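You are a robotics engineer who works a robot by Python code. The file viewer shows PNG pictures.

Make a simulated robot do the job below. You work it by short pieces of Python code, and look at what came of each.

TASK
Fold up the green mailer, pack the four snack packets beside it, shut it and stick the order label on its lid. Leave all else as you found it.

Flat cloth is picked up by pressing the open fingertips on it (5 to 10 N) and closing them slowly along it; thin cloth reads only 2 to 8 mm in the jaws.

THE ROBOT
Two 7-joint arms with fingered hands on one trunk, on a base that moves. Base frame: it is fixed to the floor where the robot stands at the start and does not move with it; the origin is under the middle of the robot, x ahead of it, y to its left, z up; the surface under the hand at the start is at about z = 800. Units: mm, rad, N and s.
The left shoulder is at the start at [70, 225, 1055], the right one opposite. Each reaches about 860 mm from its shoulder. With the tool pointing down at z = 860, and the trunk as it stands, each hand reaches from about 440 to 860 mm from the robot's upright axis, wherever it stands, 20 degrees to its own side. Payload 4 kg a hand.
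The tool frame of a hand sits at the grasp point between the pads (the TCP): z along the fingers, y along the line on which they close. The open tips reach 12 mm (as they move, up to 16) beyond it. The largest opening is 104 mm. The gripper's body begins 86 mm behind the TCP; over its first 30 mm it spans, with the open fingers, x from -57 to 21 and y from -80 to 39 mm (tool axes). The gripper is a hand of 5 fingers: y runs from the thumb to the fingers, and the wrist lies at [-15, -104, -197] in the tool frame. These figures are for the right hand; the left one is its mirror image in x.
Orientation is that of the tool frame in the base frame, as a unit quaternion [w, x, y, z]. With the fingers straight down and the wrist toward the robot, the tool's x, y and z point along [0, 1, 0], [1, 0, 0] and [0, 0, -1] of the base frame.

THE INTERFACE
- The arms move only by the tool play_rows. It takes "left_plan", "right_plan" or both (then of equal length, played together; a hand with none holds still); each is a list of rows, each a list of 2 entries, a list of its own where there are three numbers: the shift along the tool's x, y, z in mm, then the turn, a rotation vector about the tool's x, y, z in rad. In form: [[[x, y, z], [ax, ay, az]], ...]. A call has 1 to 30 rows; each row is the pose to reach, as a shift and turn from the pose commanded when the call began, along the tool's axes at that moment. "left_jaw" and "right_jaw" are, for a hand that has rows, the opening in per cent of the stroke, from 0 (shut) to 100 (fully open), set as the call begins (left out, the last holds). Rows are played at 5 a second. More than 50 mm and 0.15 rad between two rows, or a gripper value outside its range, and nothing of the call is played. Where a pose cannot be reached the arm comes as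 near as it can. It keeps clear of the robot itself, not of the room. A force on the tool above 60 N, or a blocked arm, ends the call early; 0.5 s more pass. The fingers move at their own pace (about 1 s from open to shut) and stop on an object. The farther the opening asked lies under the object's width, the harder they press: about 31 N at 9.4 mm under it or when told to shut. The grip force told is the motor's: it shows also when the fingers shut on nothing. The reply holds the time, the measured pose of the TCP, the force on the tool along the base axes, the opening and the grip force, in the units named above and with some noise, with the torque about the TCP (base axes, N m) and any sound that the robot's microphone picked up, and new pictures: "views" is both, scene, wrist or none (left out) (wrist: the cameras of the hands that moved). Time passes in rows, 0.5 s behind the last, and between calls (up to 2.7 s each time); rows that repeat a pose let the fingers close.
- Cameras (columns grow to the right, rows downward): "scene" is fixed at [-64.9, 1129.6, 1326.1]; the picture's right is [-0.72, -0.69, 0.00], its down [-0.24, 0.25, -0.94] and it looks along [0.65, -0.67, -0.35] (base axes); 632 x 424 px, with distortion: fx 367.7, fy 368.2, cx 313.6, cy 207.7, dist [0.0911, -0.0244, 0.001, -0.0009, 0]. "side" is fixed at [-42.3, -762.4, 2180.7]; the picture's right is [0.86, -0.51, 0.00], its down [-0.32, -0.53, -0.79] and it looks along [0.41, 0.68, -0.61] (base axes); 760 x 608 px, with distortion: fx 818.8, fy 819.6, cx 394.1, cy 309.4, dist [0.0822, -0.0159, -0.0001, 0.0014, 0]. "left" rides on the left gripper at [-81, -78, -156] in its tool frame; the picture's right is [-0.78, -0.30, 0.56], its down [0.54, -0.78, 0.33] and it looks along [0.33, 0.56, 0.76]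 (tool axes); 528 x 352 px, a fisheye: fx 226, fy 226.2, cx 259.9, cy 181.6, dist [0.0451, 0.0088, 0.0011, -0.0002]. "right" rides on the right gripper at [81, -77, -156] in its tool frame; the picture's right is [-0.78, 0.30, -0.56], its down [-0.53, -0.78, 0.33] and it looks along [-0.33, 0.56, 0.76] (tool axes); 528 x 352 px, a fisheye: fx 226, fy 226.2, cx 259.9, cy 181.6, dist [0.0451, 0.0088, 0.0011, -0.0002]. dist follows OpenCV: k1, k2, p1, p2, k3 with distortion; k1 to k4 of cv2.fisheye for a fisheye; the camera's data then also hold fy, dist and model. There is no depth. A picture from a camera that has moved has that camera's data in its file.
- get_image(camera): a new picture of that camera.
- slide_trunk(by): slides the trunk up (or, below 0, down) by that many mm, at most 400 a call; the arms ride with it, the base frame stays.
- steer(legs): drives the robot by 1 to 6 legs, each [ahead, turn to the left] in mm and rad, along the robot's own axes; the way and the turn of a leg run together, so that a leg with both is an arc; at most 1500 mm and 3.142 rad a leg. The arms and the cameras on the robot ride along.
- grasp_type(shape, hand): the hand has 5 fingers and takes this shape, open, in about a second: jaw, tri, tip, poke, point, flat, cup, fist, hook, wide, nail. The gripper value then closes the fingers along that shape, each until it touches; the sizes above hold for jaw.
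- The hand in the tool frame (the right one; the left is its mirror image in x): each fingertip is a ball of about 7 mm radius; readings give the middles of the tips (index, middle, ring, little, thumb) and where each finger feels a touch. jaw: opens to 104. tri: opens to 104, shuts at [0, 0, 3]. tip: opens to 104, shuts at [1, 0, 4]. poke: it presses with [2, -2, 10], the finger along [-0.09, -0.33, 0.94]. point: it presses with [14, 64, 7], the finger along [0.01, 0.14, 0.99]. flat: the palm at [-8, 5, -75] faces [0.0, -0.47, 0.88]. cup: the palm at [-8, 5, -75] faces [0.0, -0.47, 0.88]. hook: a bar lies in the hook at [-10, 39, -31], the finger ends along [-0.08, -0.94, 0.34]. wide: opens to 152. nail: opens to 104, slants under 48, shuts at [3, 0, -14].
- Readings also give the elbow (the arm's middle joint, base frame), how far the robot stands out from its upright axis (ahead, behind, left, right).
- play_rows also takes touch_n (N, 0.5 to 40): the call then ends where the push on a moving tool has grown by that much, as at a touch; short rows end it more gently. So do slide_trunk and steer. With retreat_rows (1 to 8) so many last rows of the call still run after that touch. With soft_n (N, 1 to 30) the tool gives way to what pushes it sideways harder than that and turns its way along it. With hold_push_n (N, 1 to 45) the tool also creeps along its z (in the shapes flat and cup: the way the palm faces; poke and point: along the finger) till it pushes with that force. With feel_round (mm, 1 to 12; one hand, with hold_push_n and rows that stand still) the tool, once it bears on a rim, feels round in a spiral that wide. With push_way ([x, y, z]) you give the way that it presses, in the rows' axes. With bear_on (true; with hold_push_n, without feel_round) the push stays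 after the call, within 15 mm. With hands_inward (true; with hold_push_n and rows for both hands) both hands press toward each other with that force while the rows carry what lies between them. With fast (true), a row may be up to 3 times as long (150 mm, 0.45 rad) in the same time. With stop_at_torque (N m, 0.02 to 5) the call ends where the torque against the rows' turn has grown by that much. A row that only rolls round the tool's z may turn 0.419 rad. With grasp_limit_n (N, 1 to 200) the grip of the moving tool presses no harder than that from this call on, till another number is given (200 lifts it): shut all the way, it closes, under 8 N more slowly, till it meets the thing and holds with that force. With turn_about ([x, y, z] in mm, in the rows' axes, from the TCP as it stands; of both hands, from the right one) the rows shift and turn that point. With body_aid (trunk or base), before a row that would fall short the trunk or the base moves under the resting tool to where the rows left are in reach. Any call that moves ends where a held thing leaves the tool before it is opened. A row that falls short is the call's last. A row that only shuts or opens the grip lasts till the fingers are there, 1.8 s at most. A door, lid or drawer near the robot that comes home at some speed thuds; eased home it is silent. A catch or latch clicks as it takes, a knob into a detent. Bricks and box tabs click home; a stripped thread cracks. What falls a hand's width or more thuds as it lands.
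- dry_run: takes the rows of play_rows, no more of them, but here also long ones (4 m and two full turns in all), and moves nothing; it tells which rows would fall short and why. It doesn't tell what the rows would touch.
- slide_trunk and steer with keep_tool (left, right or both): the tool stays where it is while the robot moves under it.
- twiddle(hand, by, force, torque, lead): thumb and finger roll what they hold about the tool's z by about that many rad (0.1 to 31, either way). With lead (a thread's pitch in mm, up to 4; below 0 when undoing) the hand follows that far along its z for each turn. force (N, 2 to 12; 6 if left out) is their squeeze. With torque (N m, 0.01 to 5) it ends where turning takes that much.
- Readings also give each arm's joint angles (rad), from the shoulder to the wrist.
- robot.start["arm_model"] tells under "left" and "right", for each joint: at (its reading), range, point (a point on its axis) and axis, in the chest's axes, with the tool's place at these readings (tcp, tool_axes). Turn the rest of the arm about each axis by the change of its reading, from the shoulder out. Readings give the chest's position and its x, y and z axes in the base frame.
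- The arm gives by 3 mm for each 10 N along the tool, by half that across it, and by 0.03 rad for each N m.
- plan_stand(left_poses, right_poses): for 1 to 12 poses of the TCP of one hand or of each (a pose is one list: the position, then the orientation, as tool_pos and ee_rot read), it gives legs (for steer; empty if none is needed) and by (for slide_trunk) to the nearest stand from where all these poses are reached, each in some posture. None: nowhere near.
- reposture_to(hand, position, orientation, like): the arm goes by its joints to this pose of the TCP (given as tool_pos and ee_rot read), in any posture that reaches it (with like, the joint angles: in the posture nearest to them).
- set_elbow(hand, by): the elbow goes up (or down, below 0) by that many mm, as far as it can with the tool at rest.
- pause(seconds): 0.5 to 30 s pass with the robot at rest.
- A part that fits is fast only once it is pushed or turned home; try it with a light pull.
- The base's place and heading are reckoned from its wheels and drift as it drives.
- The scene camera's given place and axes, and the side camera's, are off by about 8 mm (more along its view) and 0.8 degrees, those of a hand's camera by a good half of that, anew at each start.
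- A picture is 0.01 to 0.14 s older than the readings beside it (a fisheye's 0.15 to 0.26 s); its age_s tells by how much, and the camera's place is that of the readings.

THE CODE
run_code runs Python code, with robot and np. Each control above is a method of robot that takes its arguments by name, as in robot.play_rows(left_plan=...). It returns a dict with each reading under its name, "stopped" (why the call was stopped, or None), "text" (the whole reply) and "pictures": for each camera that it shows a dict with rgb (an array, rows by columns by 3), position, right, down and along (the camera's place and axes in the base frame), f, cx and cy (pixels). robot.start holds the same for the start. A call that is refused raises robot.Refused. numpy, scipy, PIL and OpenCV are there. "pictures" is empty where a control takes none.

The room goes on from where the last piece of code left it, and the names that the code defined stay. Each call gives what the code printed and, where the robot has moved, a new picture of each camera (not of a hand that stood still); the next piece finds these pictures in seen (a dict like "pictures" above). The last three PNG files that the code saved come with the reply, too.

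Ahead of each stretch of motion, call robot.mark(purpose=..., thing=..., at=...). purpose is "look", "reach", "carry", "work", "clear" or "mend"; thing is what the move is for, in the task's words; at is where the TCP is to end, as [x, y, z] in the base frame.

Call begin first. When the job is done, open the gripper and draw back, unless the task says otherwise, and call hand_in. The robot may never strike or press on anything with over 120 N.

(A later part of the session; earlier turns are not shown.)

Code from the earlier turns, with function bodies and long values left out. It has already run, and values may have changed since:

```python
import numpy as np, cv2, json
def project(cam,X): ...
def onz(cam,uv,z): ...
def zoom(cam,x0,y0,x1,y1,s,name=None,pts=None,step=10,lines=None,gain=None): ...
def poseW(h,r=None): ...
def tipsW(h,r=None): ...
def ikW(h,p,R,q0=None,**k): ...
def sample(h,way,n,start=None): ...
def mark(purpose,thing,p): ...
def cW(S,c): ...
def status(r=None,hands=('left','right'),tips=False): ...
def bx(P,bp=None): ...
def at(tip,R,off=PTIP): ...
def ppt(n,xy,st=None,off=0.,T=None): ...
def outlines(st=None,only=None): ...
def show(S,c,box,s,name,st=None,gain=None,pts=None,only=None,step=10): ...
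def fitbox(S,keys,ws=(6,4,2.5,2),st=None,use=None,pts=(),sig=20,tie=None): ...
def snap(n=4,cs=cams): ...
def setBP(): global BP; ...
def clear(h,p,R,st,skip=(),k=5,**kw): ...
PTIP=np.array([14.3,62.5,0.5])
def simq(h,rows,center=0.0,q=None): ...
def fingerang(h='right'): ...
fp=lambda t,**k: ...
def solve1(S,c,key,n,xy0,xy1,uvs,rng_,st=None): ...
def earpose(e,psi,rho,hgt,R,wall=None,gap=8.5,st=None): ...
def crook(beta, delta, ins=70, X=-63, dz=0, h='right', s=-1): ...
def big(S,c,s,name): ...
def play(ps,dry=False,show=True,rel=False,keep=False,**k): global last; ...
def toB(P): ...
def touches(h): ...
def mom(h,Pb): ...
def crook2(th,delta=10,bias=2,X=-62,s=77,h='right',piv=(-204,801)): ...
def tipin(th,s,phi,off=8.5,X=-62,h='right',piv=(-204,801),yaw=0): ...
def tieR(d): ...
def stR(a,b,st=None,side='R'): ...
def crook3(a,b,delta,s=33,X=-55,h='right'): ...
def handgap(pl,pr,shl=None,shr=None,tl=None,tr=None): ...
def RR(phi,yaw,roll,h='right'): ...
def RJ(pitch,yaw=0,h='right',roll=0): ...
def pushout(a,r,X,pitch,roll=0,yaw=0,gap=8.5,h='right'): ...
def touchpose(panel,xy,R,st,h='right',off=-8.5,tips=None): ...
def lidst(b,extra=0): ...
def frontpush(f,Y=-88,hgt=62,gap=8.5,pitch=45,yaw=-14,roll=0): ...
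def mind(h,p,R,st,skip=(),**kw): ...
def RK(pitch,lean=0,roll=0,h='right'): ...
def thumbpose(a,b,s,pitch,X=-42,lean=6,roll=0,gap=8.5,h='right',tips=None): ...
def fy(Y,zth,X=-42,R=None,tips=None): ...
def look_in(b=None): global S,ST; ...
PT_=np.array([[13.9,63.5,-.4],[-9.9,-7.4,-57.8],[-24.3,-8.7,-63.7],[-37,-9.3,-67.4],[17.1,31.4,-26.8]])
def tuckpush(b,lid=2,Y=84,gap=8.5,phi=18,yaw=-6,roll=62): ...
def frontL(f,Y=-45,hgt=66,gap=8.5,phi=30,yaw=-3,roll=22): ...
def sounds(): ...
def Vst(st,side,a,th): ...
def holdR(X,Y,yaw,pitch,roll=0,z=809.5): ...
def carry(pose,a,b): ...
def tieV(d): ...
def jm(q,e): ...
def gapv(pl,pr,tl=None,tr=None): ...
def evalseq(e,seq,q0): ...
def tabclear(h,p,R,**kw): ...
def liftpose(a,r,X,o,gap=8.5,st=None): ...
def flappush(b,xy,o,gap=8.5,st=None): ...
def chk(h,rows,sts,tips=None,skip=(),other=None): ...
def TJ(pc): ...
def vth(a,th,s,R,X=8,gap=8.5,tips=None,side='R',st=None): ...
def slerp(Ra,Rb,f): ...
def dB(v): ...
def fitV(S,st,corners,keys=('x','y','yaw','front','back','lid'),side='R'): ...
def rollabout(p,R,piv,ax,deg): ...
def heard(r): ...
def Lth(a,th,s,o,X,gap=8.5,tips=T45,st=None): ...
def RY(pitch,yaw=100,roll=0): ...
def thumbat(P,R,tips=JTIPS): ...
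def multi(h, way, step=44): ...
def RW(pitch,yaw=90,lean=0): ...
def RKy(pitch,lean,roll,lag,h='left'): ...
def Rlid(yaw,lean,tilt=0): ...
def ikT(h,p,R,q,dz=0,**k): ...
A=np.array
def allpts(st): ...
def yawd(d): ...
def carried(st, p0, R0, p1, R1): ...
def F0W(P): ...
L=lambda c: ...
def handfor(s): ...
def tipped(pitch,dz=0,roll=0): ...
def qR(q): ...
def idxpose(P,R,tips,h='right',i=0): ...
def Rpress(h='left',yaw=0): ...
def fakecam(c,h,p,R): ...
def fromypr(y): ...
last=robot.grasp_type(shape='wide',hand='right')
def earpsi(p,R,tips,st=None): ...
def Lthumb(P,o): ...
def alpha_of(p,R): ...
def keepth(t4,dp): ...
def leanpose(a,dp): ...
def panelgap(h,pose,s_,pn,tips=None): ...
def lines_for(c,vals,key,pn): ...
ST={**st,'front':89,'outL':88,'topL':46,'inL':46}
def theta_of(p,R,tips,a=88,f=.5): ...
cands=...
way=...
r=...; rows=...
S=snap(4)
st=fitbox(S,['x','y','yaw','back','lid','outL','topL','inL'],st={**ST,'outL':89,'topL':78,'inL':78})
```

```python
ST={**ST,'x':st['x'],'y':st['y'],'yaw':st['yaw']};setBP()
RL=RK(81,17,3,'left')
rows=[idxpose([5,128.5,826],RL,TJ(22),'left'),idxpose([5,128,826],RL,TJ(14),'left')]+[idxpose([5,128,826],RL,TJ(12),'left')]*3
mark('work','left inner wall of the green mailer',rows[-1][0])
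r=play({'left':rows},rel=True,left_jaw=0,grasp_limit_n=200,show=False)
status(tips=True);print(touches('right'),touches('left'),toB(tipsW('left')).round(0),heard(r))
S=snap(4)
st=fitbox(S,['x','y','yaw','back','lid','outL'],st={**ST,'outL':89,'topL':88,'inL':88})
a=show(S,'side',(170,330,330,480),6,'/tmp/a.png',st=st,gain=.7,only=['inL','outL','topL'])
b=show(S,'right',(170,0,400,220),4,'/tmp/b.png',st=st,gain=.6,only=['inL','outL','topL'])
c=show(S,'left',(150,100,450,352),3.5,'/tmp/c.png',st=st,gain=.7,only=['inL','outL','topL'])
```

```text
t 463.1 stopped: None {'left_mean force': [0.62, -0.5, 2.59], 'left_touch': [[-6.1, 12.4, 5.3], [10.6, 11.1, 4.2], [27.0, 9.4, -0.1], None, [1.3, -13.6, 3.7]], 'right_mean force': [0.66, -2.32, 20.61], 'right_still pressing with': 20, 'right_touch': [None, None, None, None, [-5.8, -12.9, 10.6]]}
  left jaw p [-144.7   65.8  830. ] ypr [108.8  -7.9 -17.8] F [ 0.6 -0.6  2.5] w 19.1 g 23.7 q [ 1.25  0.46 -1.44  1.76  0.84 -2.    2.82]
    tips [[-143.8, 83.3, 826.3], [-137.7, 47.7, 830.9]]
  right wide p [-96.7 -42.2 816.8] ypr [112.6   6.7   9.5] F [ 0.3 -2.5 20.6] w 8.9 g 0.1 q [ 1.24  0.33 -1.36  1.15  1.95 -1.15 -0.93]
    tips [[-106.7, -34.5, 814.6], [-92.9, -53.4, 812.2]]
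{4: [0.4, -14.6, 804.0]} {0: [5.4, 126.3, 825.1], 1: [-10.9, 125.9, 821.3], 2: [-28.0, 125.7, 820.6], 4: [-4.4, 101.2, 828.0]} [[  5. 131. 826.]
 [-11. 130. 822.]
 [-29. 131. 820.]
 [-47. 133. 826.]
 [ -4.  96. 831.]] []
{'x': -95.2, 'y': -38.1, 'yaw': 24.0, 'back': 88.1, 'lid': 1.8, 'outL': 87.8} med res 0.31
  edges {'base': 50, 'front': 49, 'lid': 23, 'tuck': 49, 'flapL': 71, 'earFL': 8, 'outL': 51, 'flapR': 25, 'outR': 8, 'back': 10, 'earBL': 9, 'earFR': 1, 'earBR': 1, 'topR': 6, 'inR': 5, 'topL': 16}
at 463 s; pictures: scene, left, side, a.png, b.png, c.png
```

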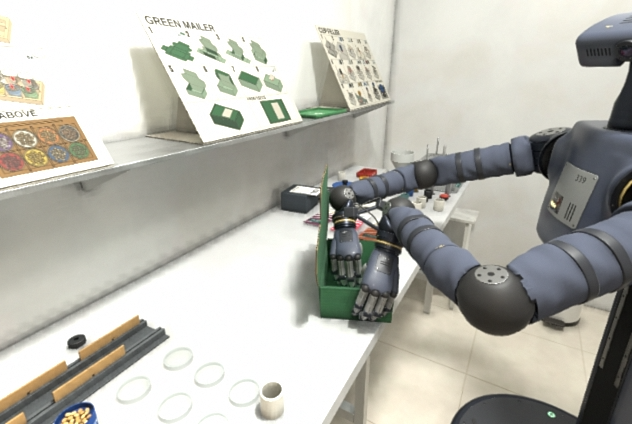

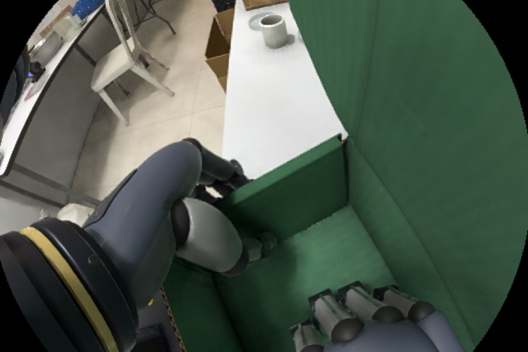

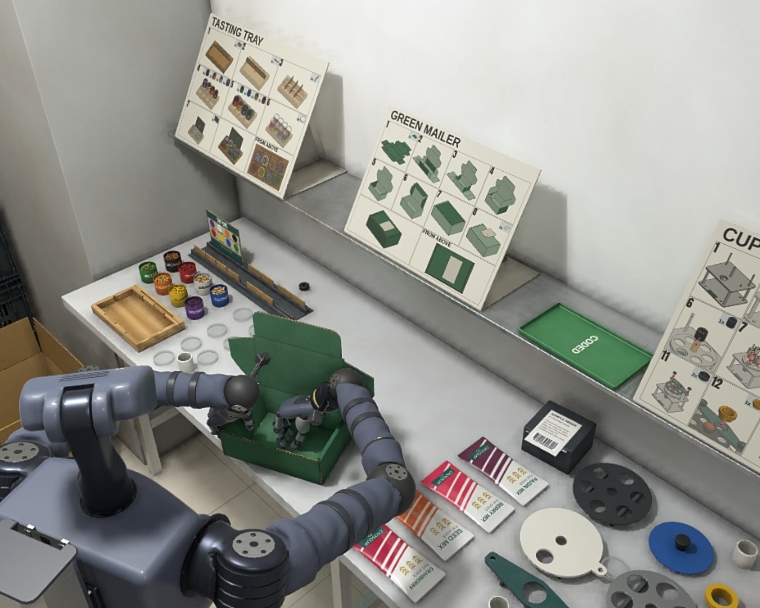

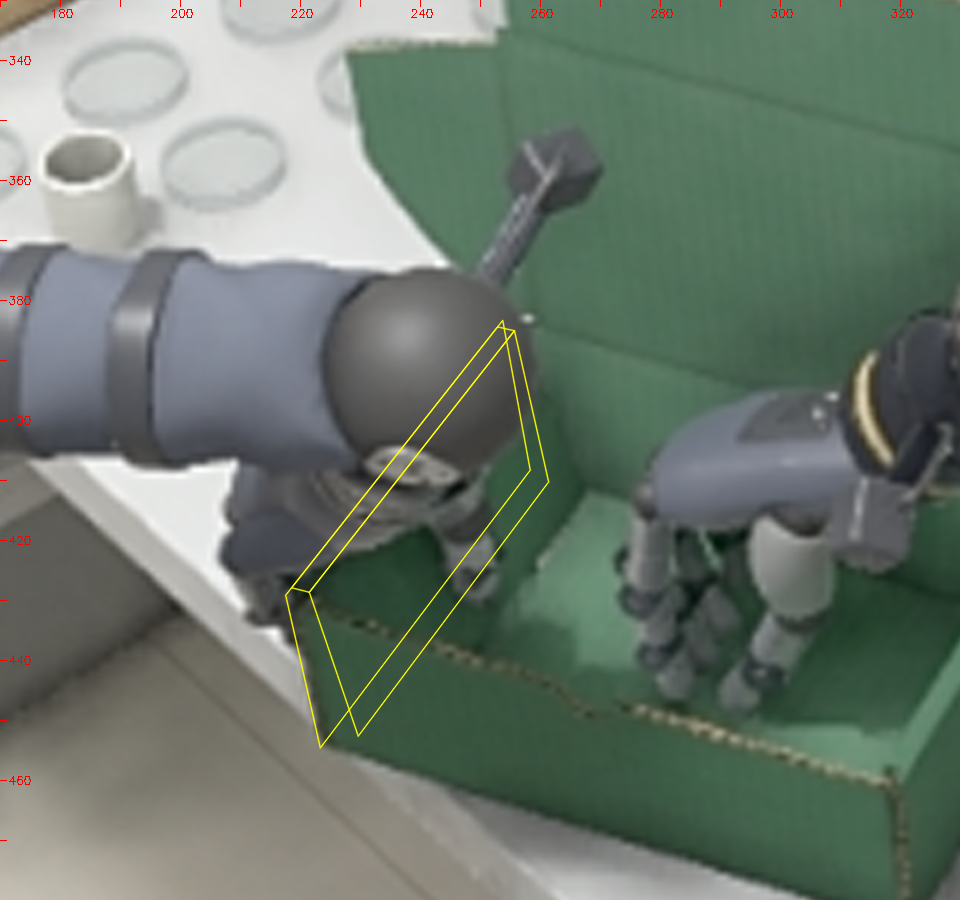

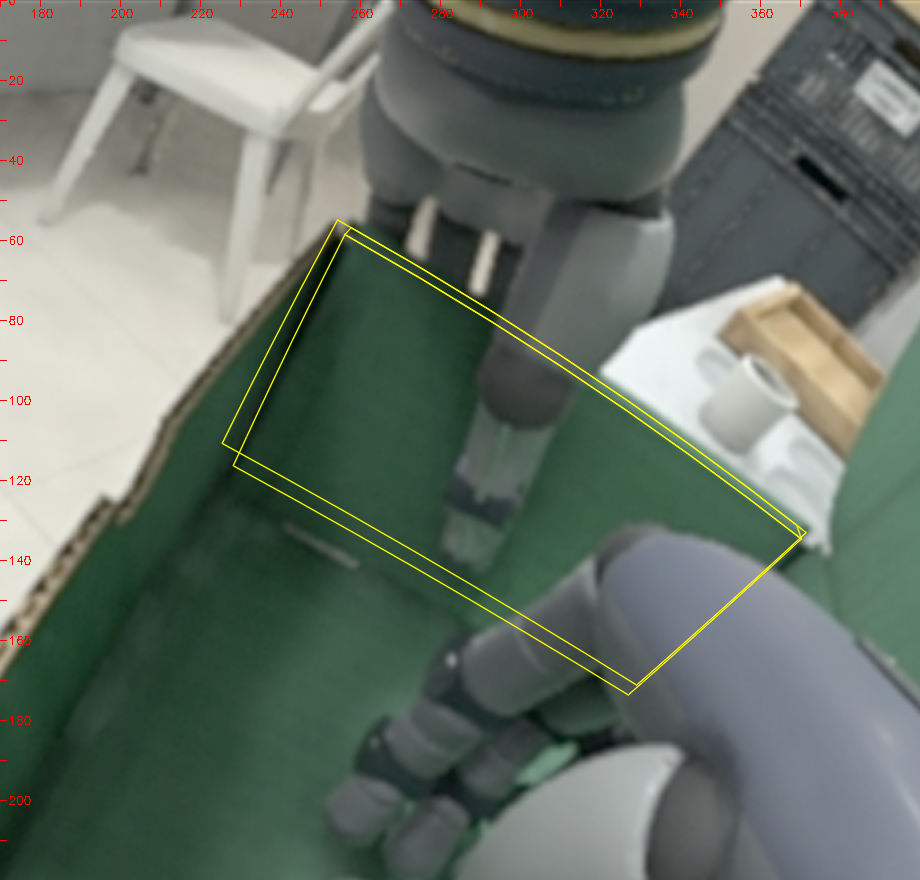

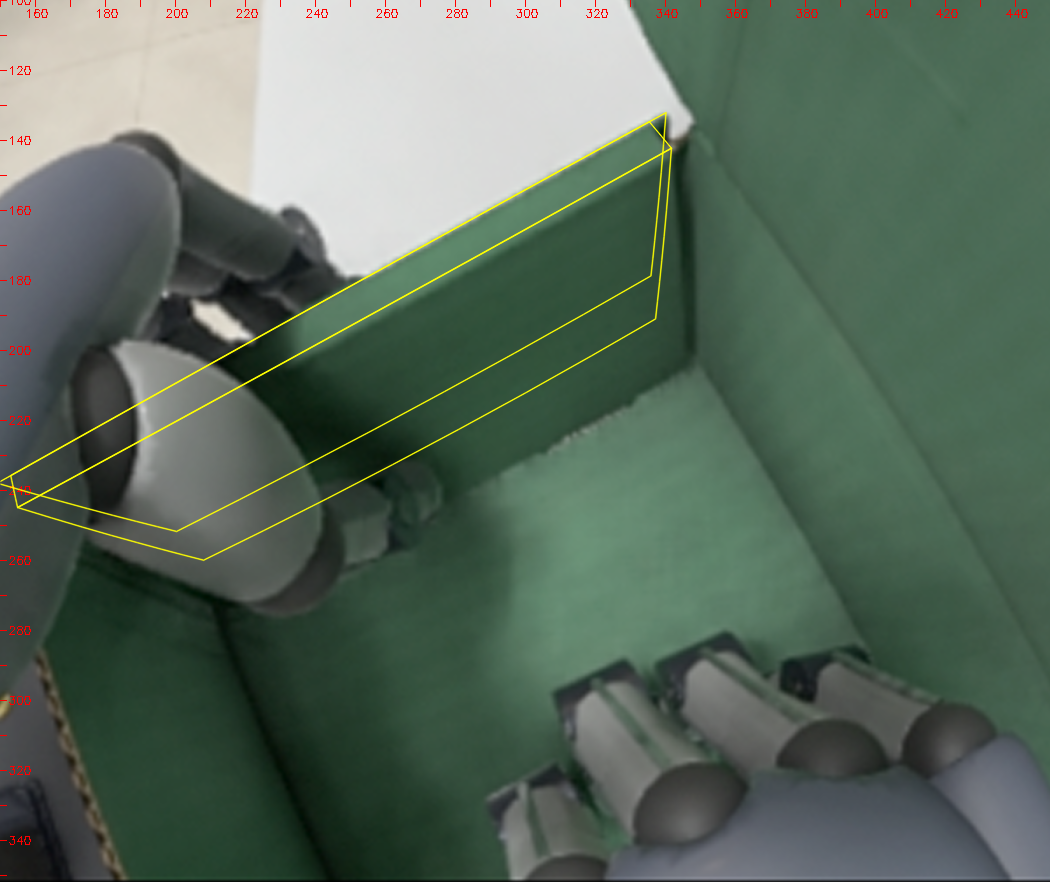

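```python
S=snap(8)
ST={**ST,'x':st['x'],'y':st['y'],'yaw':st['yaw'],'back':st['back'],'lid':st['lid']};setBP()
zoom(S['left'],280,120,370,240,9,'/tmp/a.png',gain=.6)
zoom(S['right'],215,40,305,160,9,'/tmp/b.png',gain=.5)
zoom(S['side'],205,395,285,445,12,'/tmp/c.png',gain=.6);
print(toB(cW(S,'left')['position']),toB(cW(S,'right')['position']))
```

```text
[  20.5    56.14 1014.11] [ -58.38 -102.85  972.07]
at 463 s; pictures: a.png, b.png, c.png
```

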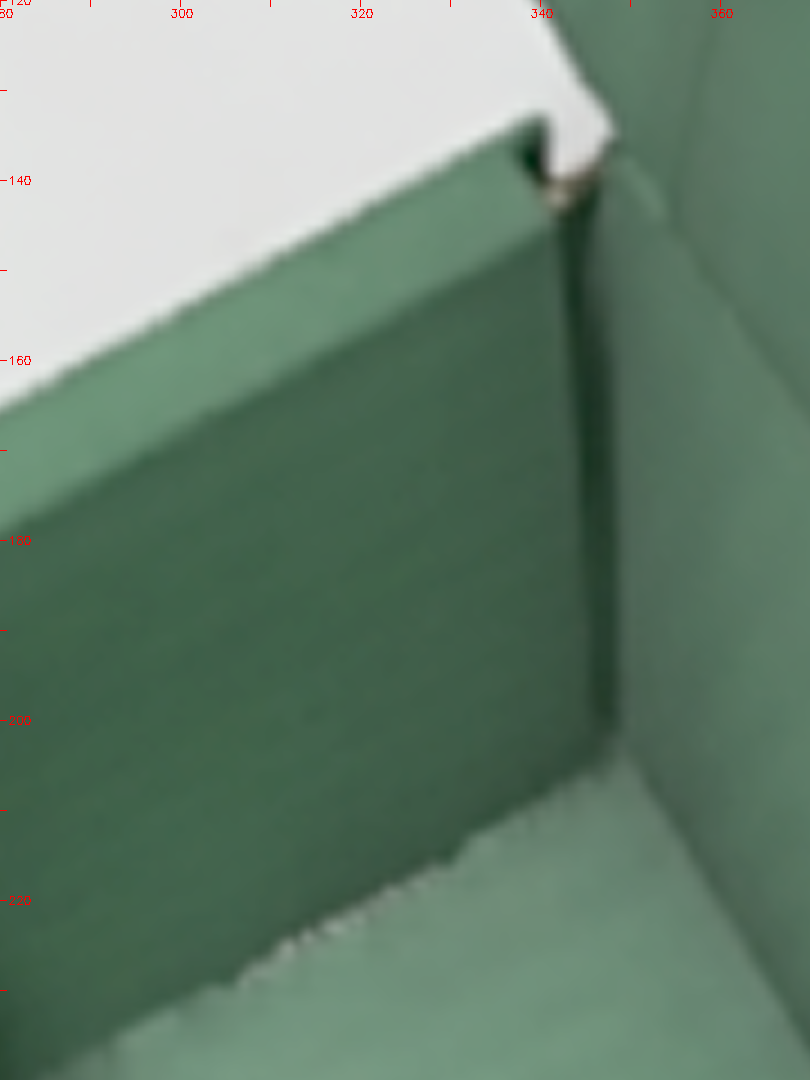

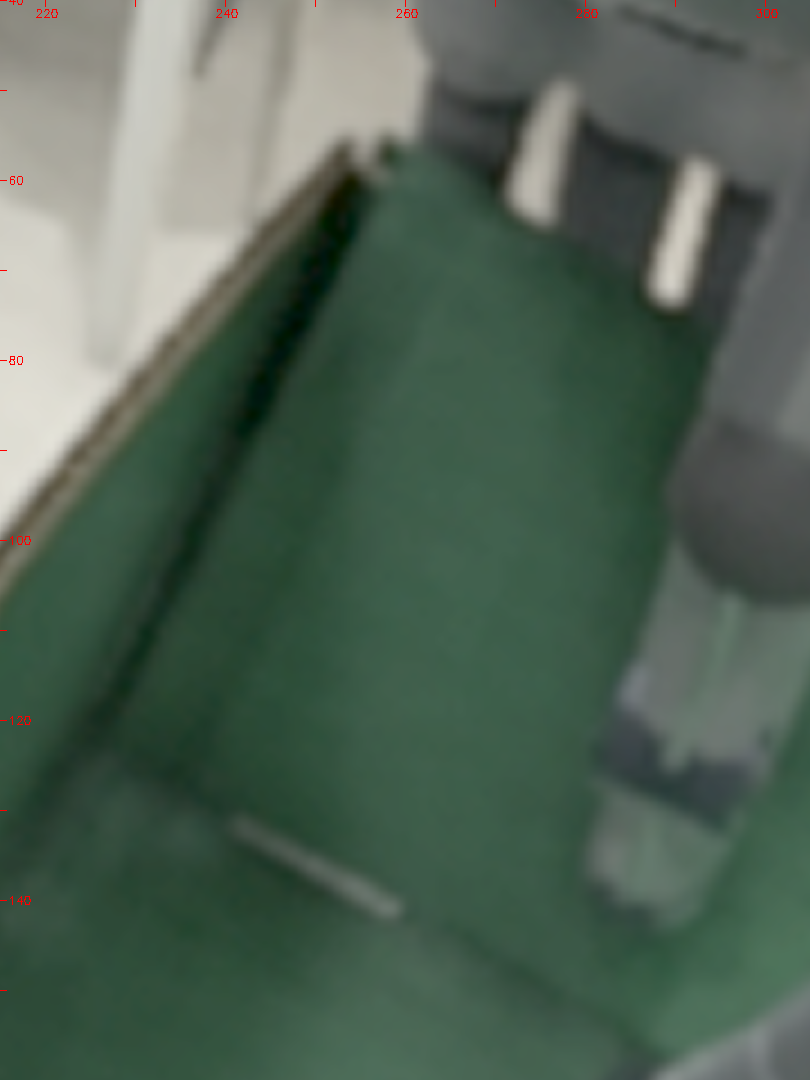

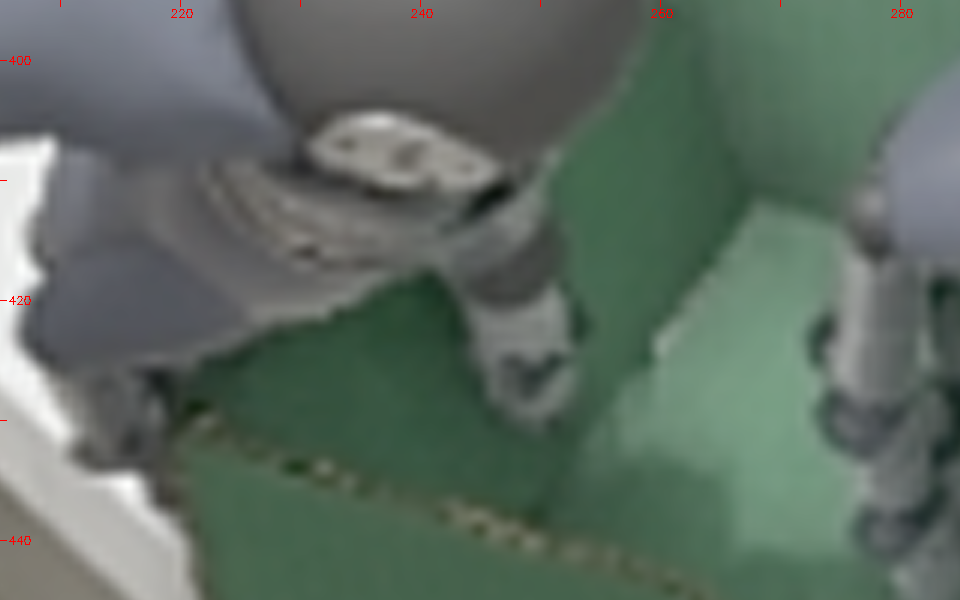

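```python
cl,cr,cs=cW(S,'left'),cW(S,'right'),cW(S,'side')
for z in (802.7,805,808,811):
    print(z,'L tab',toB(onz(cl,A([[306,230.],[330,216]]),z)).round(1).tolist(),'L corner',toB(onz(cl,A([[346,205.5]]),z)).round(1).tolist(),'R tab',toB(onz(cr,A([[241,131.],[259,141]]),z)).round(1).tolist())
for z in (878,880,882,884,886):
    print(z,'strip',toB(onz(cl,A([[340.3,132.5],[336,135.5],[341.5,145],[280,166],[280,179]]),z)).round(1).tolist())
print('floor corner check (back wall foot)',toB(onz(cl,A([[349,203.],[370,236]]),802.7)).round(1))
print('R floor front wall foot',toB(onz(cr,A([[226,122.],[215,137]]),802.7)).round(1))
```

```text
802.7 L tab [[27.5, 90.7, 802.7], [53.6, 91.1, 802.7]] L corner [[72.0, 92.0, 802.7]] R tab [[-50.3, 99.2, 802.7], [-26.3, 99.3, 802.7]]
805 L tab [[27.4, 90.3, 805.0], [53.2, 90.7, 805.0]] L corner [[71.4, 91.6, 805.0]] R tab [[-50.4, 96.5, 805.0], [-26.7, 96.6, 805.0]]
808 L tab [[27.3, 89.8, 808.0], [52.7, 90.2, 808.0]] L corner [[70.7, 91.1, 808.0]] R tab [[-50.5, 92.9, 808.0], [-27.3, 93.0, 808.0]]
811 L tab [[27.2, 89.3, 811.0], [52.3, 89.7, 811.0]] L corner [[69.9, 90.6, 811.0]] R tab [[-50.7, 89.3, 811.0], [-27.8, 89.4, 811.0]]
878 strip [[79.6, 124.5, 878.0], [75.6, 124.1, 878.0], [74.5, 115.8, 878.0], [30.9, 124.3, 878.0], [26.5, 115.9, 878.0]]
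880 strip [[78.7, 123.5, 880.0], [74.8, 123.1, 880.0], [73.7, 114.9, 880.0], [30.7, 123.3, 880.0], [26.4, 115.0, 880.0]]
882 strip [[77.8, 122.5, 882.0], [74.0, 122.1, 882.0], [72.9, 114.0, 882.0], [30.6, 122.3, 882.0], [26.3, 114.1, 882.0]]
884 strip [[77.0, 121.5, 884.0], [73.2, 121.1, 884.0], [72.1, 113.2, 884.0], [30.4, 121.3, 884.0], [26.2, 113.3, 884.0]]
886 strip [[76.1, 120.5, 886.0], [72.3, 120.1, 886.0], [71.3, 112.3, 886.0], [30.3, 120.3, 886.0], [26.1, 112.4, 886.0]]
floor corner check (back wall foot) [[ 75.8  92.6 802.7]
 [ 76.1  55.8 802.7]]
R floor front wall foot [[-70.5 100.5 802.7]
 [-72.1  70.2 802.7]]
at 463 s; pictures: none, as the robot has not moved
```

```python
p,R=poseW('left');TL=np.array(last['left_fingertips']);piv=p+R@TL[1]
def lp(dy,dz,dp):
    p_,R_=rollabout(p,R,piv,dB([1,0,0]),dp);return p_+dB([0,dy,dz]),R_
for a in (-3,3): print(a,toB(lp(0,0,a)[0]+lp(0,0,a)[1]@TL[4]).round(1))
rows=[lp(1,2,-1.5),lp(2,4,-3),lp(3,5,-4),lp(3,5,-4)]
mark('work','left inner wall of the green mailer',rows[-1][0])
r=play({'left':rows},rel=True,show=False)
status(tips=True);print(touches('right'),touches('left'),toB(tipsW('left')).round(0),heard(r))
```

```text
-3 [ -4.   96.2 832.7]
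3 [ -4.   95.2 829.1]
t 464.4 stopped: None {'left_touch': [[-7.5, 5.7, 4.4], [11.7, 4.6, 3.6], [27.0, 3.6, -0.3], None, [-0.1, -5.1, -0.1]], 'right_still pressing with': 20, 'right_touch': [None, None, None, None, [-5.1, -13.8, 10.6]]}
  left jaw p [-146.3   71.1  830.9] ypr [108.7 -11.5 -17.8] F [-1.4  1.4 -3.2] w 7.3 g 31.2 q [ 1.24  0.5  -1.4   1.78  0.86 -1.96  2.81]
    tips [[-142.6, 82.1, 827.1], [-143.1, 63.0, 832.3]]
  right wide p [-97.  -40.5 814.7] ypr [112.7   6.6   9.7] F [-0.3 -2.7 22.8] w 8.6 g 0.0 q [ 1.24  0.33 -1.36  1.15  1.95 -1.15 -0.92]
    tips [[-107.0, -32.8, 812.5], [-94.0, -51.3, 810.6]]
{4: [0.3, -13.9, 801.9]} {0: [6.6, 125.0, 827.9], 1: [-12.0, 124.6, 823.1], 2: [-27.8, 124.9, 822.4], 4: [-2.7, 115.6, 832.0]} [[  5. 129. 827.]
 [-12. 129. 823.]
 [-27. 131. 822.]
 [-45. 132. 828.]
 [ -3. 112. 832.]] []
at 464 s; pictures: scene, left, side
```

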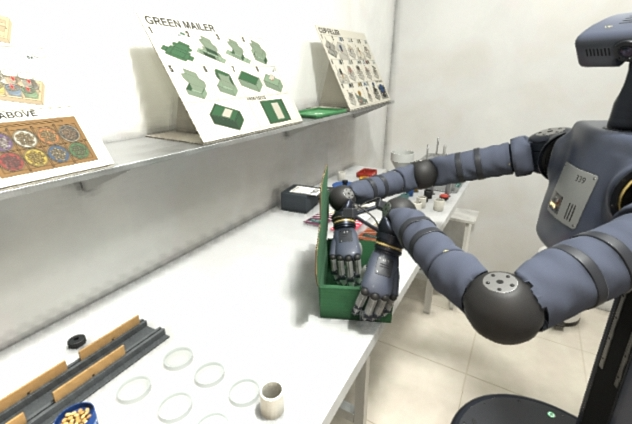

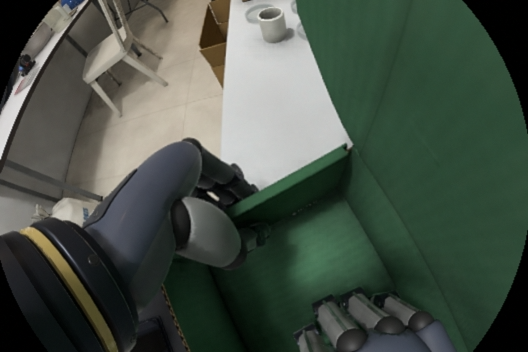

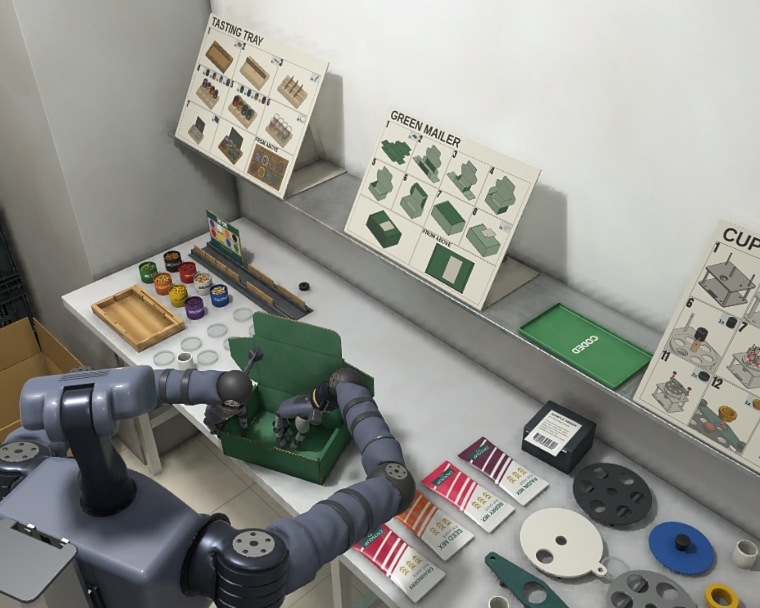

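```python
S=snap(4)
st=fitbox(S,['x','y','yaw','back','lid','outL'],st={**ST,'outL':89,'topL':88,'inL':91})
ST={**st,'topL':90,'inL':90};setBP()
print(toB(tipsW('left')).round(1))
print(np.array(PT_),PTIP)
STl={**ST,'lid':7.5}
for yaw in (-10,-5,0,5,10):
    R=Rpress('right',yaw);pose=at(bx((42,122,892)),R,PTIP)
    q,e,m,pts=ikW('right',*pose)
    print(yaw,clear('right',*pose,STl,tips=PT_,k=6),'gap %.0f'%gapv(poseW('left'),pose,tr=PT_),q.round(2),'%.1f'%e)
c=show(S,'left',(150,100,450,352),3.5,'/tmp/c.png',st=st,gain=.7,only=['inL','outL','topL'])
```

```text
{'x': -95.0, 'y': -37.9, 'yaw': 24.0, 'back': 88.4, 'lid': 1.3, 'outL': 87.3} med res 0.27
  edges {'base': 49, 'front': 49, 'lid': 21, 'tuck': 49, 'flapL': 70, 'earFL': 8, 'outL': 51, 'flapR': 23, 'outR': 9, 'back': 10, 'earBL': 9, 'earFR': 1, 'topR': 5, 'inR': 3, 'topL': 17}
[[  5.3 129.  827.1]
 [-12.6 129.4 822.9]
 [-27.6 130.6 821.6]
 [-45.4 131.9 827.7]
 [ -2.9 111.7 832.3]]
[[ 13.9  63.5  -0.4]
 [ -9.9  -7.4 -57.8]
 [-24.3  -8.7 -63.7]
 [-37.   -9.3 -67.4]
 [ 17.1  31.4 -26.8]] [14.3 62.5  0.5]
-10 cam/lid -2 cam/tuck -1 tip0/topL 2 tip0/inL 3 tip0/outL 3 tip0/earBL 8 gap 35 [ 0.89  0.32 -0.98  1.33  1.93 -0.86  0.85] 0.0
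-5 tip0/topL 2 tip0/inL 3 tip0/outL 3 tip0/earBL 8 f0/topL 9 f0/inL 9 gap 29 [ 0.91  0.37 -1.06  1.43  1.89 -0.7   0.97] 0.0
0 tip0/topL 2 tip0/inL 3 tip0/outL 3 tip0/earBL 8 f0/topL 9 f0/inL 9 gap 23 [ 0.96  0.43 -1.19  1.52  1.84 -0.52  1.11] 0.0
5 tip0/topL 2 tip0/outL 3 tip0/inL 3 tip0/earBL 8 f0/topL 9 f0/inL 9 gap 17 [ 1.09  0.47 -1.43  1.6   1.77 -0.28  1.34] 0.0
10 tip0/topL 2 tip0/outL 3 tip0/inL 3 wrist/front 7 tip0/earBL 8 f0/inL 9 gap 11 [ 1.47  0.43 -1.95  1.67  2.1   0.15  1.35] 0.0
at 464 s; pictures: c.png
```

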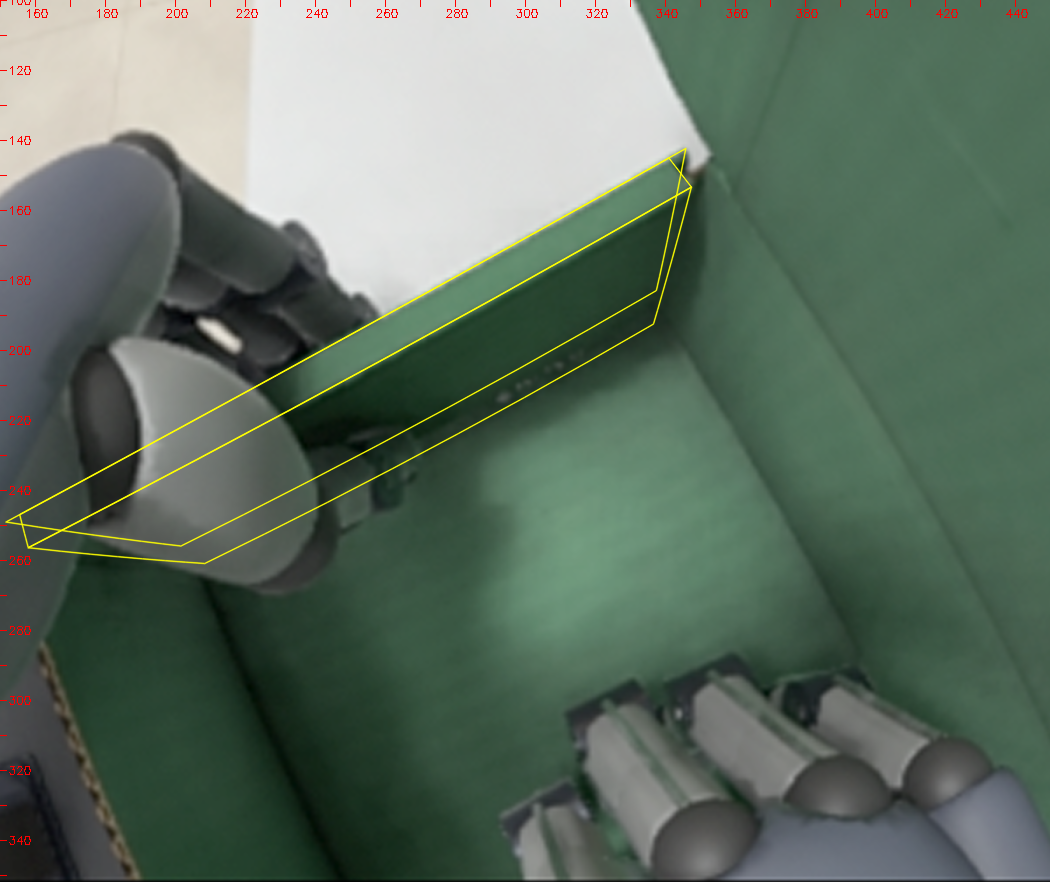

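```python
pr,Rr=poseW('right');pl,Rl=poseW('left')
Rm=RW(16,90,2)
rowsR=[(pr+[0,0,12],Rr),(pr+dB([-2,-2,30]),slerp(Rr,Rm,.4)),(pr+dB([-4,-4,44]),slerp(Rr,Rm,.8)),(pr+dB([-5,-5,50]),Rm)]
rowsL=[(pl+[0,0,-.5],Rl)]+[(pl+[0,0,-1.2],Rl)]*3
print(clear('right',*rowsR[-1],STl,tips=PT_,k=4),gapv(poseW('left'),rowsR[-1],tr=PT_))
mark('reach','top of the left wall of the green mailer',rowsR[-1][0])
r=play({'right':rowsR,'left':rowsL},rel=True,grasp_limit_n=12,show=False)
status(tips=True);print(touches('right'),touches('left'),heard(r))
if r['stopped'] is None:
    last=robot.grasp_type(shape='point',hand='right');status(tips=True);print(np.array(last['right_fingertips']),heard(last))
    S=snap(4)
    st=fitbox(S,['x','y','yaw','back','lid','outL'],st={**ST,'lid':5})
    ST=st;setBP()
    Rp=Rpress('right',-3);p0,R0=poseW('right');t0=toB(p0+R0@PTIP);print(t0)
    way=[at(bx((5,52,893)),slerp(R0,Rp,.35),PTIP),at(bx((32,72,906)),slerp(R0,Rp,.75),PTIP),at(bx((41,100,904)),Rp,PTIP),at(bx((42,121,896)),Rp,PTIP)]
    rows=sample('right',way,16)
    chk('right',rows,ST,tips=PT_)
```

```text
wrist/flapR 18 wrist/lid 21 wrist/tuck 25 f3/lid 27 30.78609014189645
t 466.4 stopped: None {'left_touch': [[-5.8, 2.8, 5.5], [11.0, 3.3, 5.4], None, None, [0.3, -7.6, 1.5]]}
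  left jaw p [-144.9   69.   832.5] ypr [108.6 -11.5 -18. ] F [-0.5  0.1  0.2] w 6.4 g 8.9 q [ 1.24  0.5  -1.4   1.79  0.86 -1.96  2.81]
    tips [[-141.0, 78.2, 829.1], [-139.8, 57.4, 832.5]]
  right wide p [-98.5 -49.1 854.9] ypr [114.4  16.1  -1.8] F [ 0.1  0.4 -0.2] w 9.3 g 0.1 q [ 1.18  0.5  -1.26  1.42  1.92 -0.98 -0.97]
    tips [[-108.2, -40.9, 853.4], [-94.4, -59.1, 848.0]]
{} {0: [5.3, 119.3, 828.6], 1: [-10.7, 120.3, 823.5], 4: [-2.7, 110.2, 832.5]} []
t 468.0 stopped: None {'left_touch': [[-6.4, 2.5, 4.3], [11.3, 3.3, 5.3], None, None, [-0.2, -6.3, 1.2]]}
  left jaw p [-145.1   69.1  832.5] ypr [108.6 -11.6 -17.8] F [ 0.3  0.3 -0.5] w 6.4 g 8.2 q [ 1.24  0.5  -1.4   1.79  0.86 -1.96  2.81]
    tips [[-141.2, 78.2, 829.1], [-140.0, 57.4, 832.5]]
  right point p [-98.6 -49.1 854.8] ypr [114.4  16.1  -1.8] F [-0.5 -0.7 -0.2] w 0.2 g 0.1 q [ 1.18  0.5  -1.26  1.42  1.92 -0.98 -0.97]
    tips [[-138.0, 3.5, 875.9], [-126.6, -29.7, 889.9]]
[[ 14.1  67.5  -2.9]
 [-10.   -6.8 -55.3]
 [-24.8  -9.7 -59. ]
 [-37.  -10.1 -60.2]
 [ 16.7  37.8 -26.2]] []
{'x': -91.9, 'y': -42.8, 'yaw': 22.9, 'back': 88.0, 'lid': 2.3, 'outL': 78.3} med res 0.27
  edges {'base': 51, 'front': 38, 'lid': 14, 'tuck': 59, 'flapL': 50, 'earFL': 5, 'outL': 33, 'flapR': 27, 'outR': 5, 'back': 9, 'earBL': 9, 'earBR': 2, 'topR': 3, 'inR': 4, 'topL': 1}
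[-24.47  56.72 871.21]
0 [-21.  57. 875.] jm 0.89 wrist/flapR 23 hands 35 (68, 313)
1 [-16.  56. 879.] jm 0.87 wrist/flapR 16 hands 36 (72, 311)
2 [ -9.  55. 884.] jm 0.82 wrist/flapR 11 hands 38 (77, 310)
3 [ -3.  54. 888.] jm 0.78 palm/lid 8 hands 41 (81, 308)
4 [  3.  53. 892.] jm 0.73 palm/lid 3 hands 44 (79, 307)
5 [  9.  52. 895.] jm 0.69 palm/lid 0 hands 48 (76, 306)
6 [ 15.  53. 898.] jm 0.66 palm/lid -1 hands 51 (74, 303)
7 [ 20.  56. 901.] jm 0.62 palm/lid -0 hands 52 (72, 298)
8 [ 25.  61. 903.] jm 0.60 palm/lid 2 hands 52 (70, 292)
9 [ 29.  66. 905.] jm 0.57 palm/lid 7 hands 53 (69, 286)
10 [ 33.  71. 906.] jm 0.55 palm/lid 12 hands 53 (67, 280)
11 [ 36.  74. 906.] jm 0.53 wrist/topR 12 hands 54 (67, 276)
12 [ 38.  76. 905.] jm 0.51 wrist/topR 12 hands 55 (66, 273)
13 [ 40.  82. 904.] jm 0.50 wrist/inR 15 hands 54 (63, 267)
14 [ 42. 102. 903.] jm 0.50 wrist/topR 20 hands 46 (62, 248)
15 [ 43. 120. 895.] jm 0.51 tip0/topL 9 hands 34 (54, 230)
[ 1.18  0.48 -1.5   1.5   2.36 -0.39  0.79]
at 468 s; pictures: scene, right, side
```

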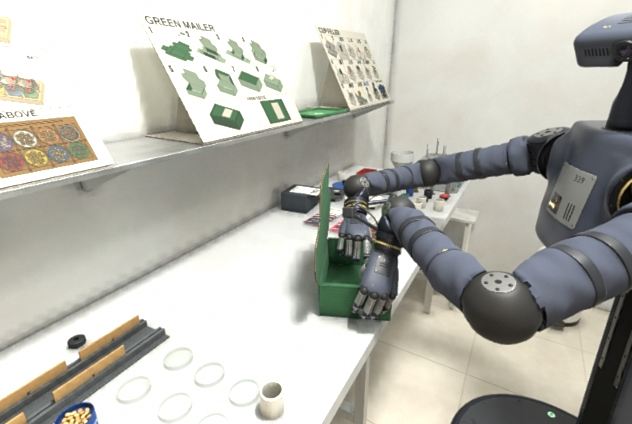

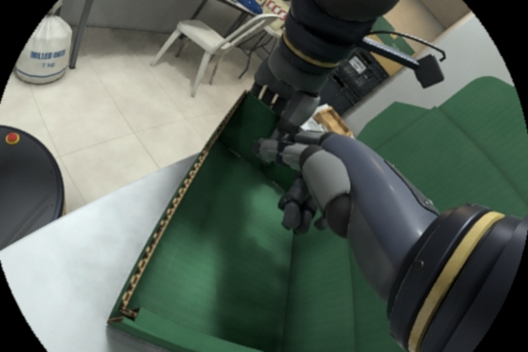

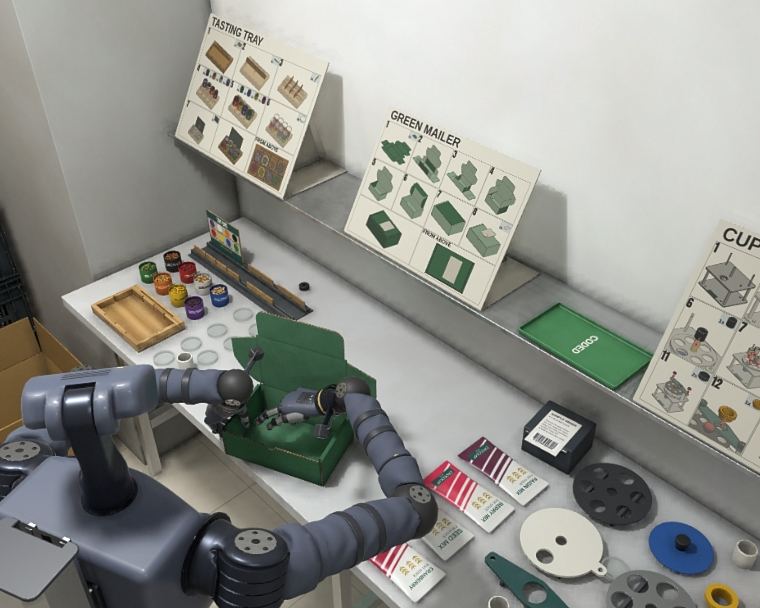

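```python
S=snap(6)
st=fitbox(S,['x','y','z','yaw','roll','pitch','back','lid','outL'],st={**ST,'outL':87,'roll':1})
a=show(S,'side',(190,330,390,500),5,'/tmp/a.png',st=st,gain=.7)
b=show(S,'scene',(300,230,410,340),8,'/tmp/b.png',st=st,gain=.7,only=['outL','topL','base'])
c=show(S,'left',(200,100,400,300),4.5,'/tmp/c.png',st=st,gain=.6,only=['inL','outL','topL'])
```

```text
{'x': -91.4, 'y': -41.0, 'z': 801.1, 'yaw': 23.3, 'roll': 0.6, 'pitch': 1.1, 'back': 88.7, 'lid': 0.4, 'outL': 87.7} med res 0.27
  edges {'base': 48, 'front': 38, 'lid': 18, 'tuck': 63, 'flapL': 65, 'earFL': 8, 'outL': 41, 'flapR': 28, 'outR': 6, 'back': 10, 'earBL': 9, 'earBR': 1, 'topR': 3, 'inR': 4, 'topL': 8}
at 468 s; pictures: a.png, b.png, c.png
```

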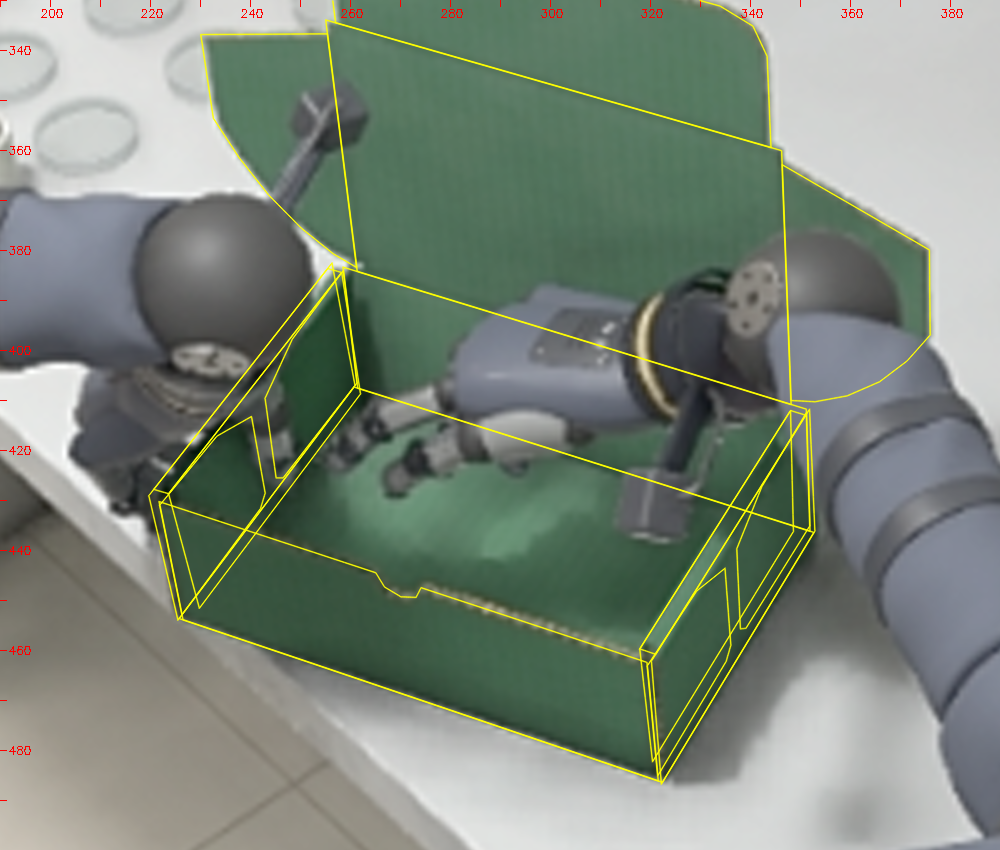

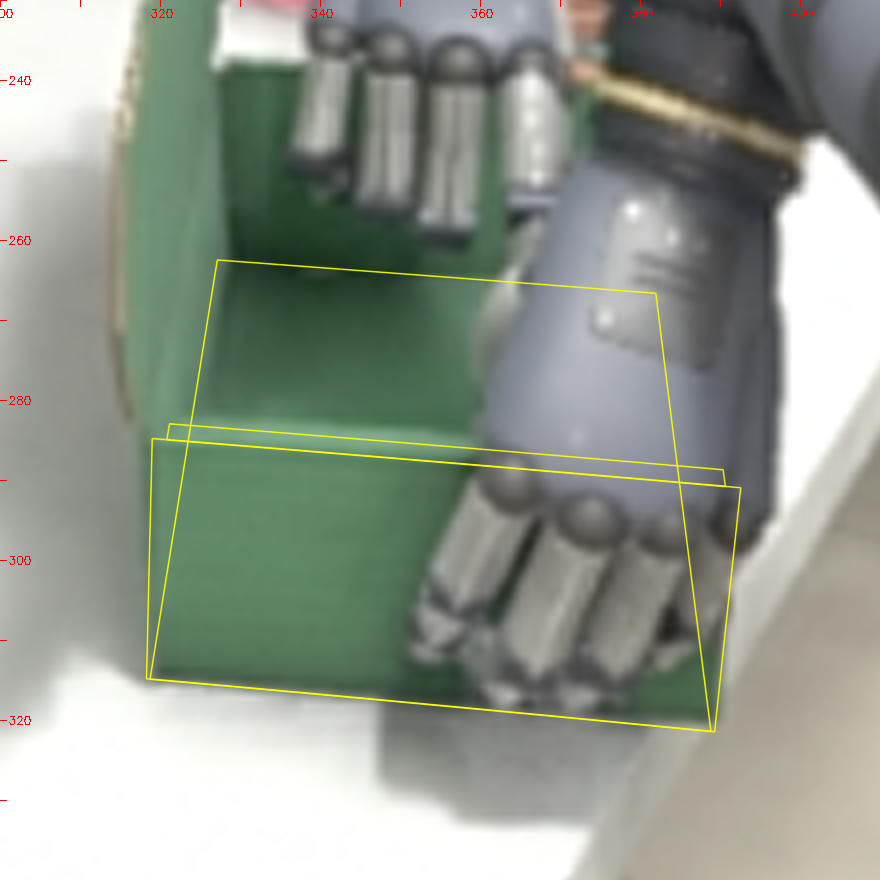

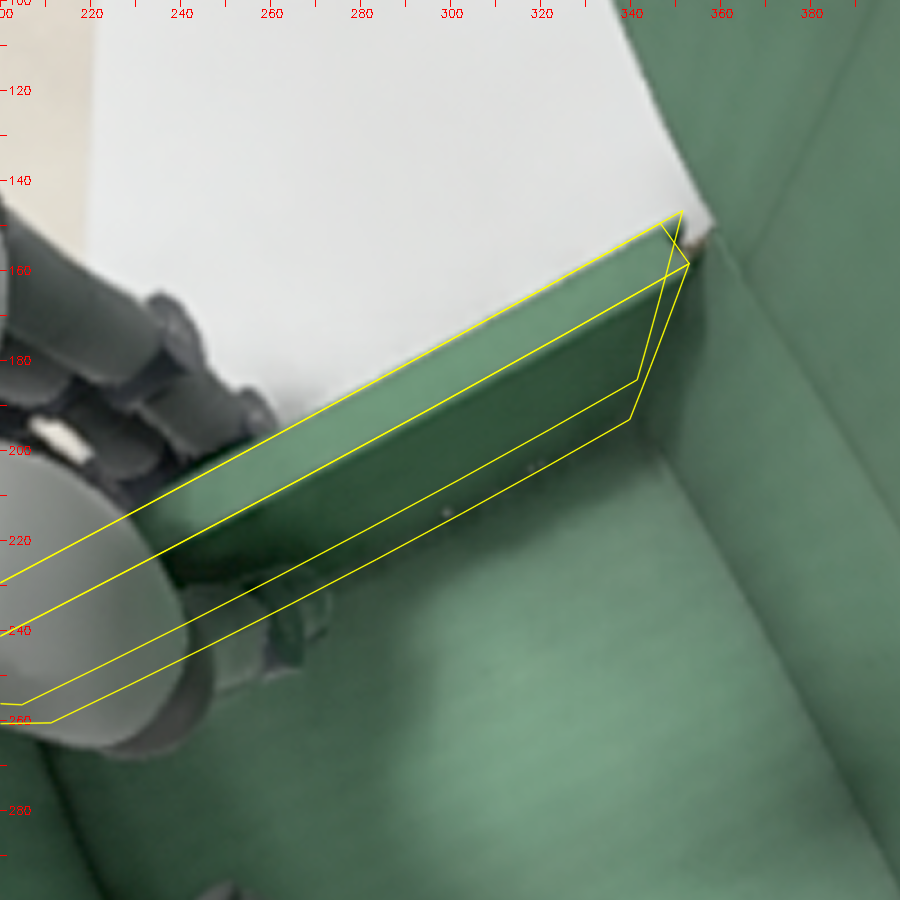

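```python
ST=st;setBP()
PTr=np.array(last['right_fingertips']);tipR=PTr[0]
sc=ppt('topL',(42,203.75));print('strip',toB(sc))
Ys=toB(sc)[1]
way=[at(bx((-8,54,893)),slerp(R0,Rp,.35),tipR),at(bx((24,70,906)),slerp(R0,Rp,.75),tipR),at(bx((40,98,904)),Rp,tipR),at(bx((42,Ys+3,896)),Rp,tipR)]
rows=sample('right',way,15)
print([ '%s %.0f'%mind('right',p,R,ST,tips=PTr)[::-1] for p,R in rows],[round(gapv(poseW('left'),x,tr=PTr)) for x in rows])
play({'right':rows},dry=True,rel=True)
mark('reach','top of the left wall of the green mailer',rows[-1][0])
r=play({'right':rows},rel=True,show=False)
status(tips=True);print(touches('right'),touches('left'),toB(tipsW('right')[0]),heard(r))
S=snap(4)
st=fitbox(S,['x','y','z','yaw','roll','pitch','back','lid','outL'])
c=show(S,'left',(200,100,400,300),4.5,'/tmp/c.png',st=st,gain=.6,only=['inL','outL','topL'])
print('strip',toB(ppt('topL',(42,203.75),st)))
```

```text
strip [ 40.42 119.11 882.75]
['wrist/flapR 25', 'wrist/flapR 23', 'wrist/flapR 21', 'palm/lid 19', 'palm/lid 17', 'palm/lid 16', 'palm/lid 16', 'wrist/outR 16', 'wrist/inR 15', 'wrist/inR 14', 'wrist/inR 14', 'wrist/inR 15', 'wrist/topR 19', 'tip0/topL 17', 'tip0/inL 5'] [32, 33, 34, 35, 37, 40, 41, 42, 44, 45, 47, 49, 50, 41, 26]
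15 rows: every row is in reach
Traceback (most recent call last):
  File "code291", line 10, in <module>
    r=play({'right':rows},rel=True,show=False)
  File "code90", line 7, in play
    last=robot.play_rows(**a,**k)
Refused: row 3 steps farther than a row can; nothing moved
at 468 s; pictures: scene, side
```

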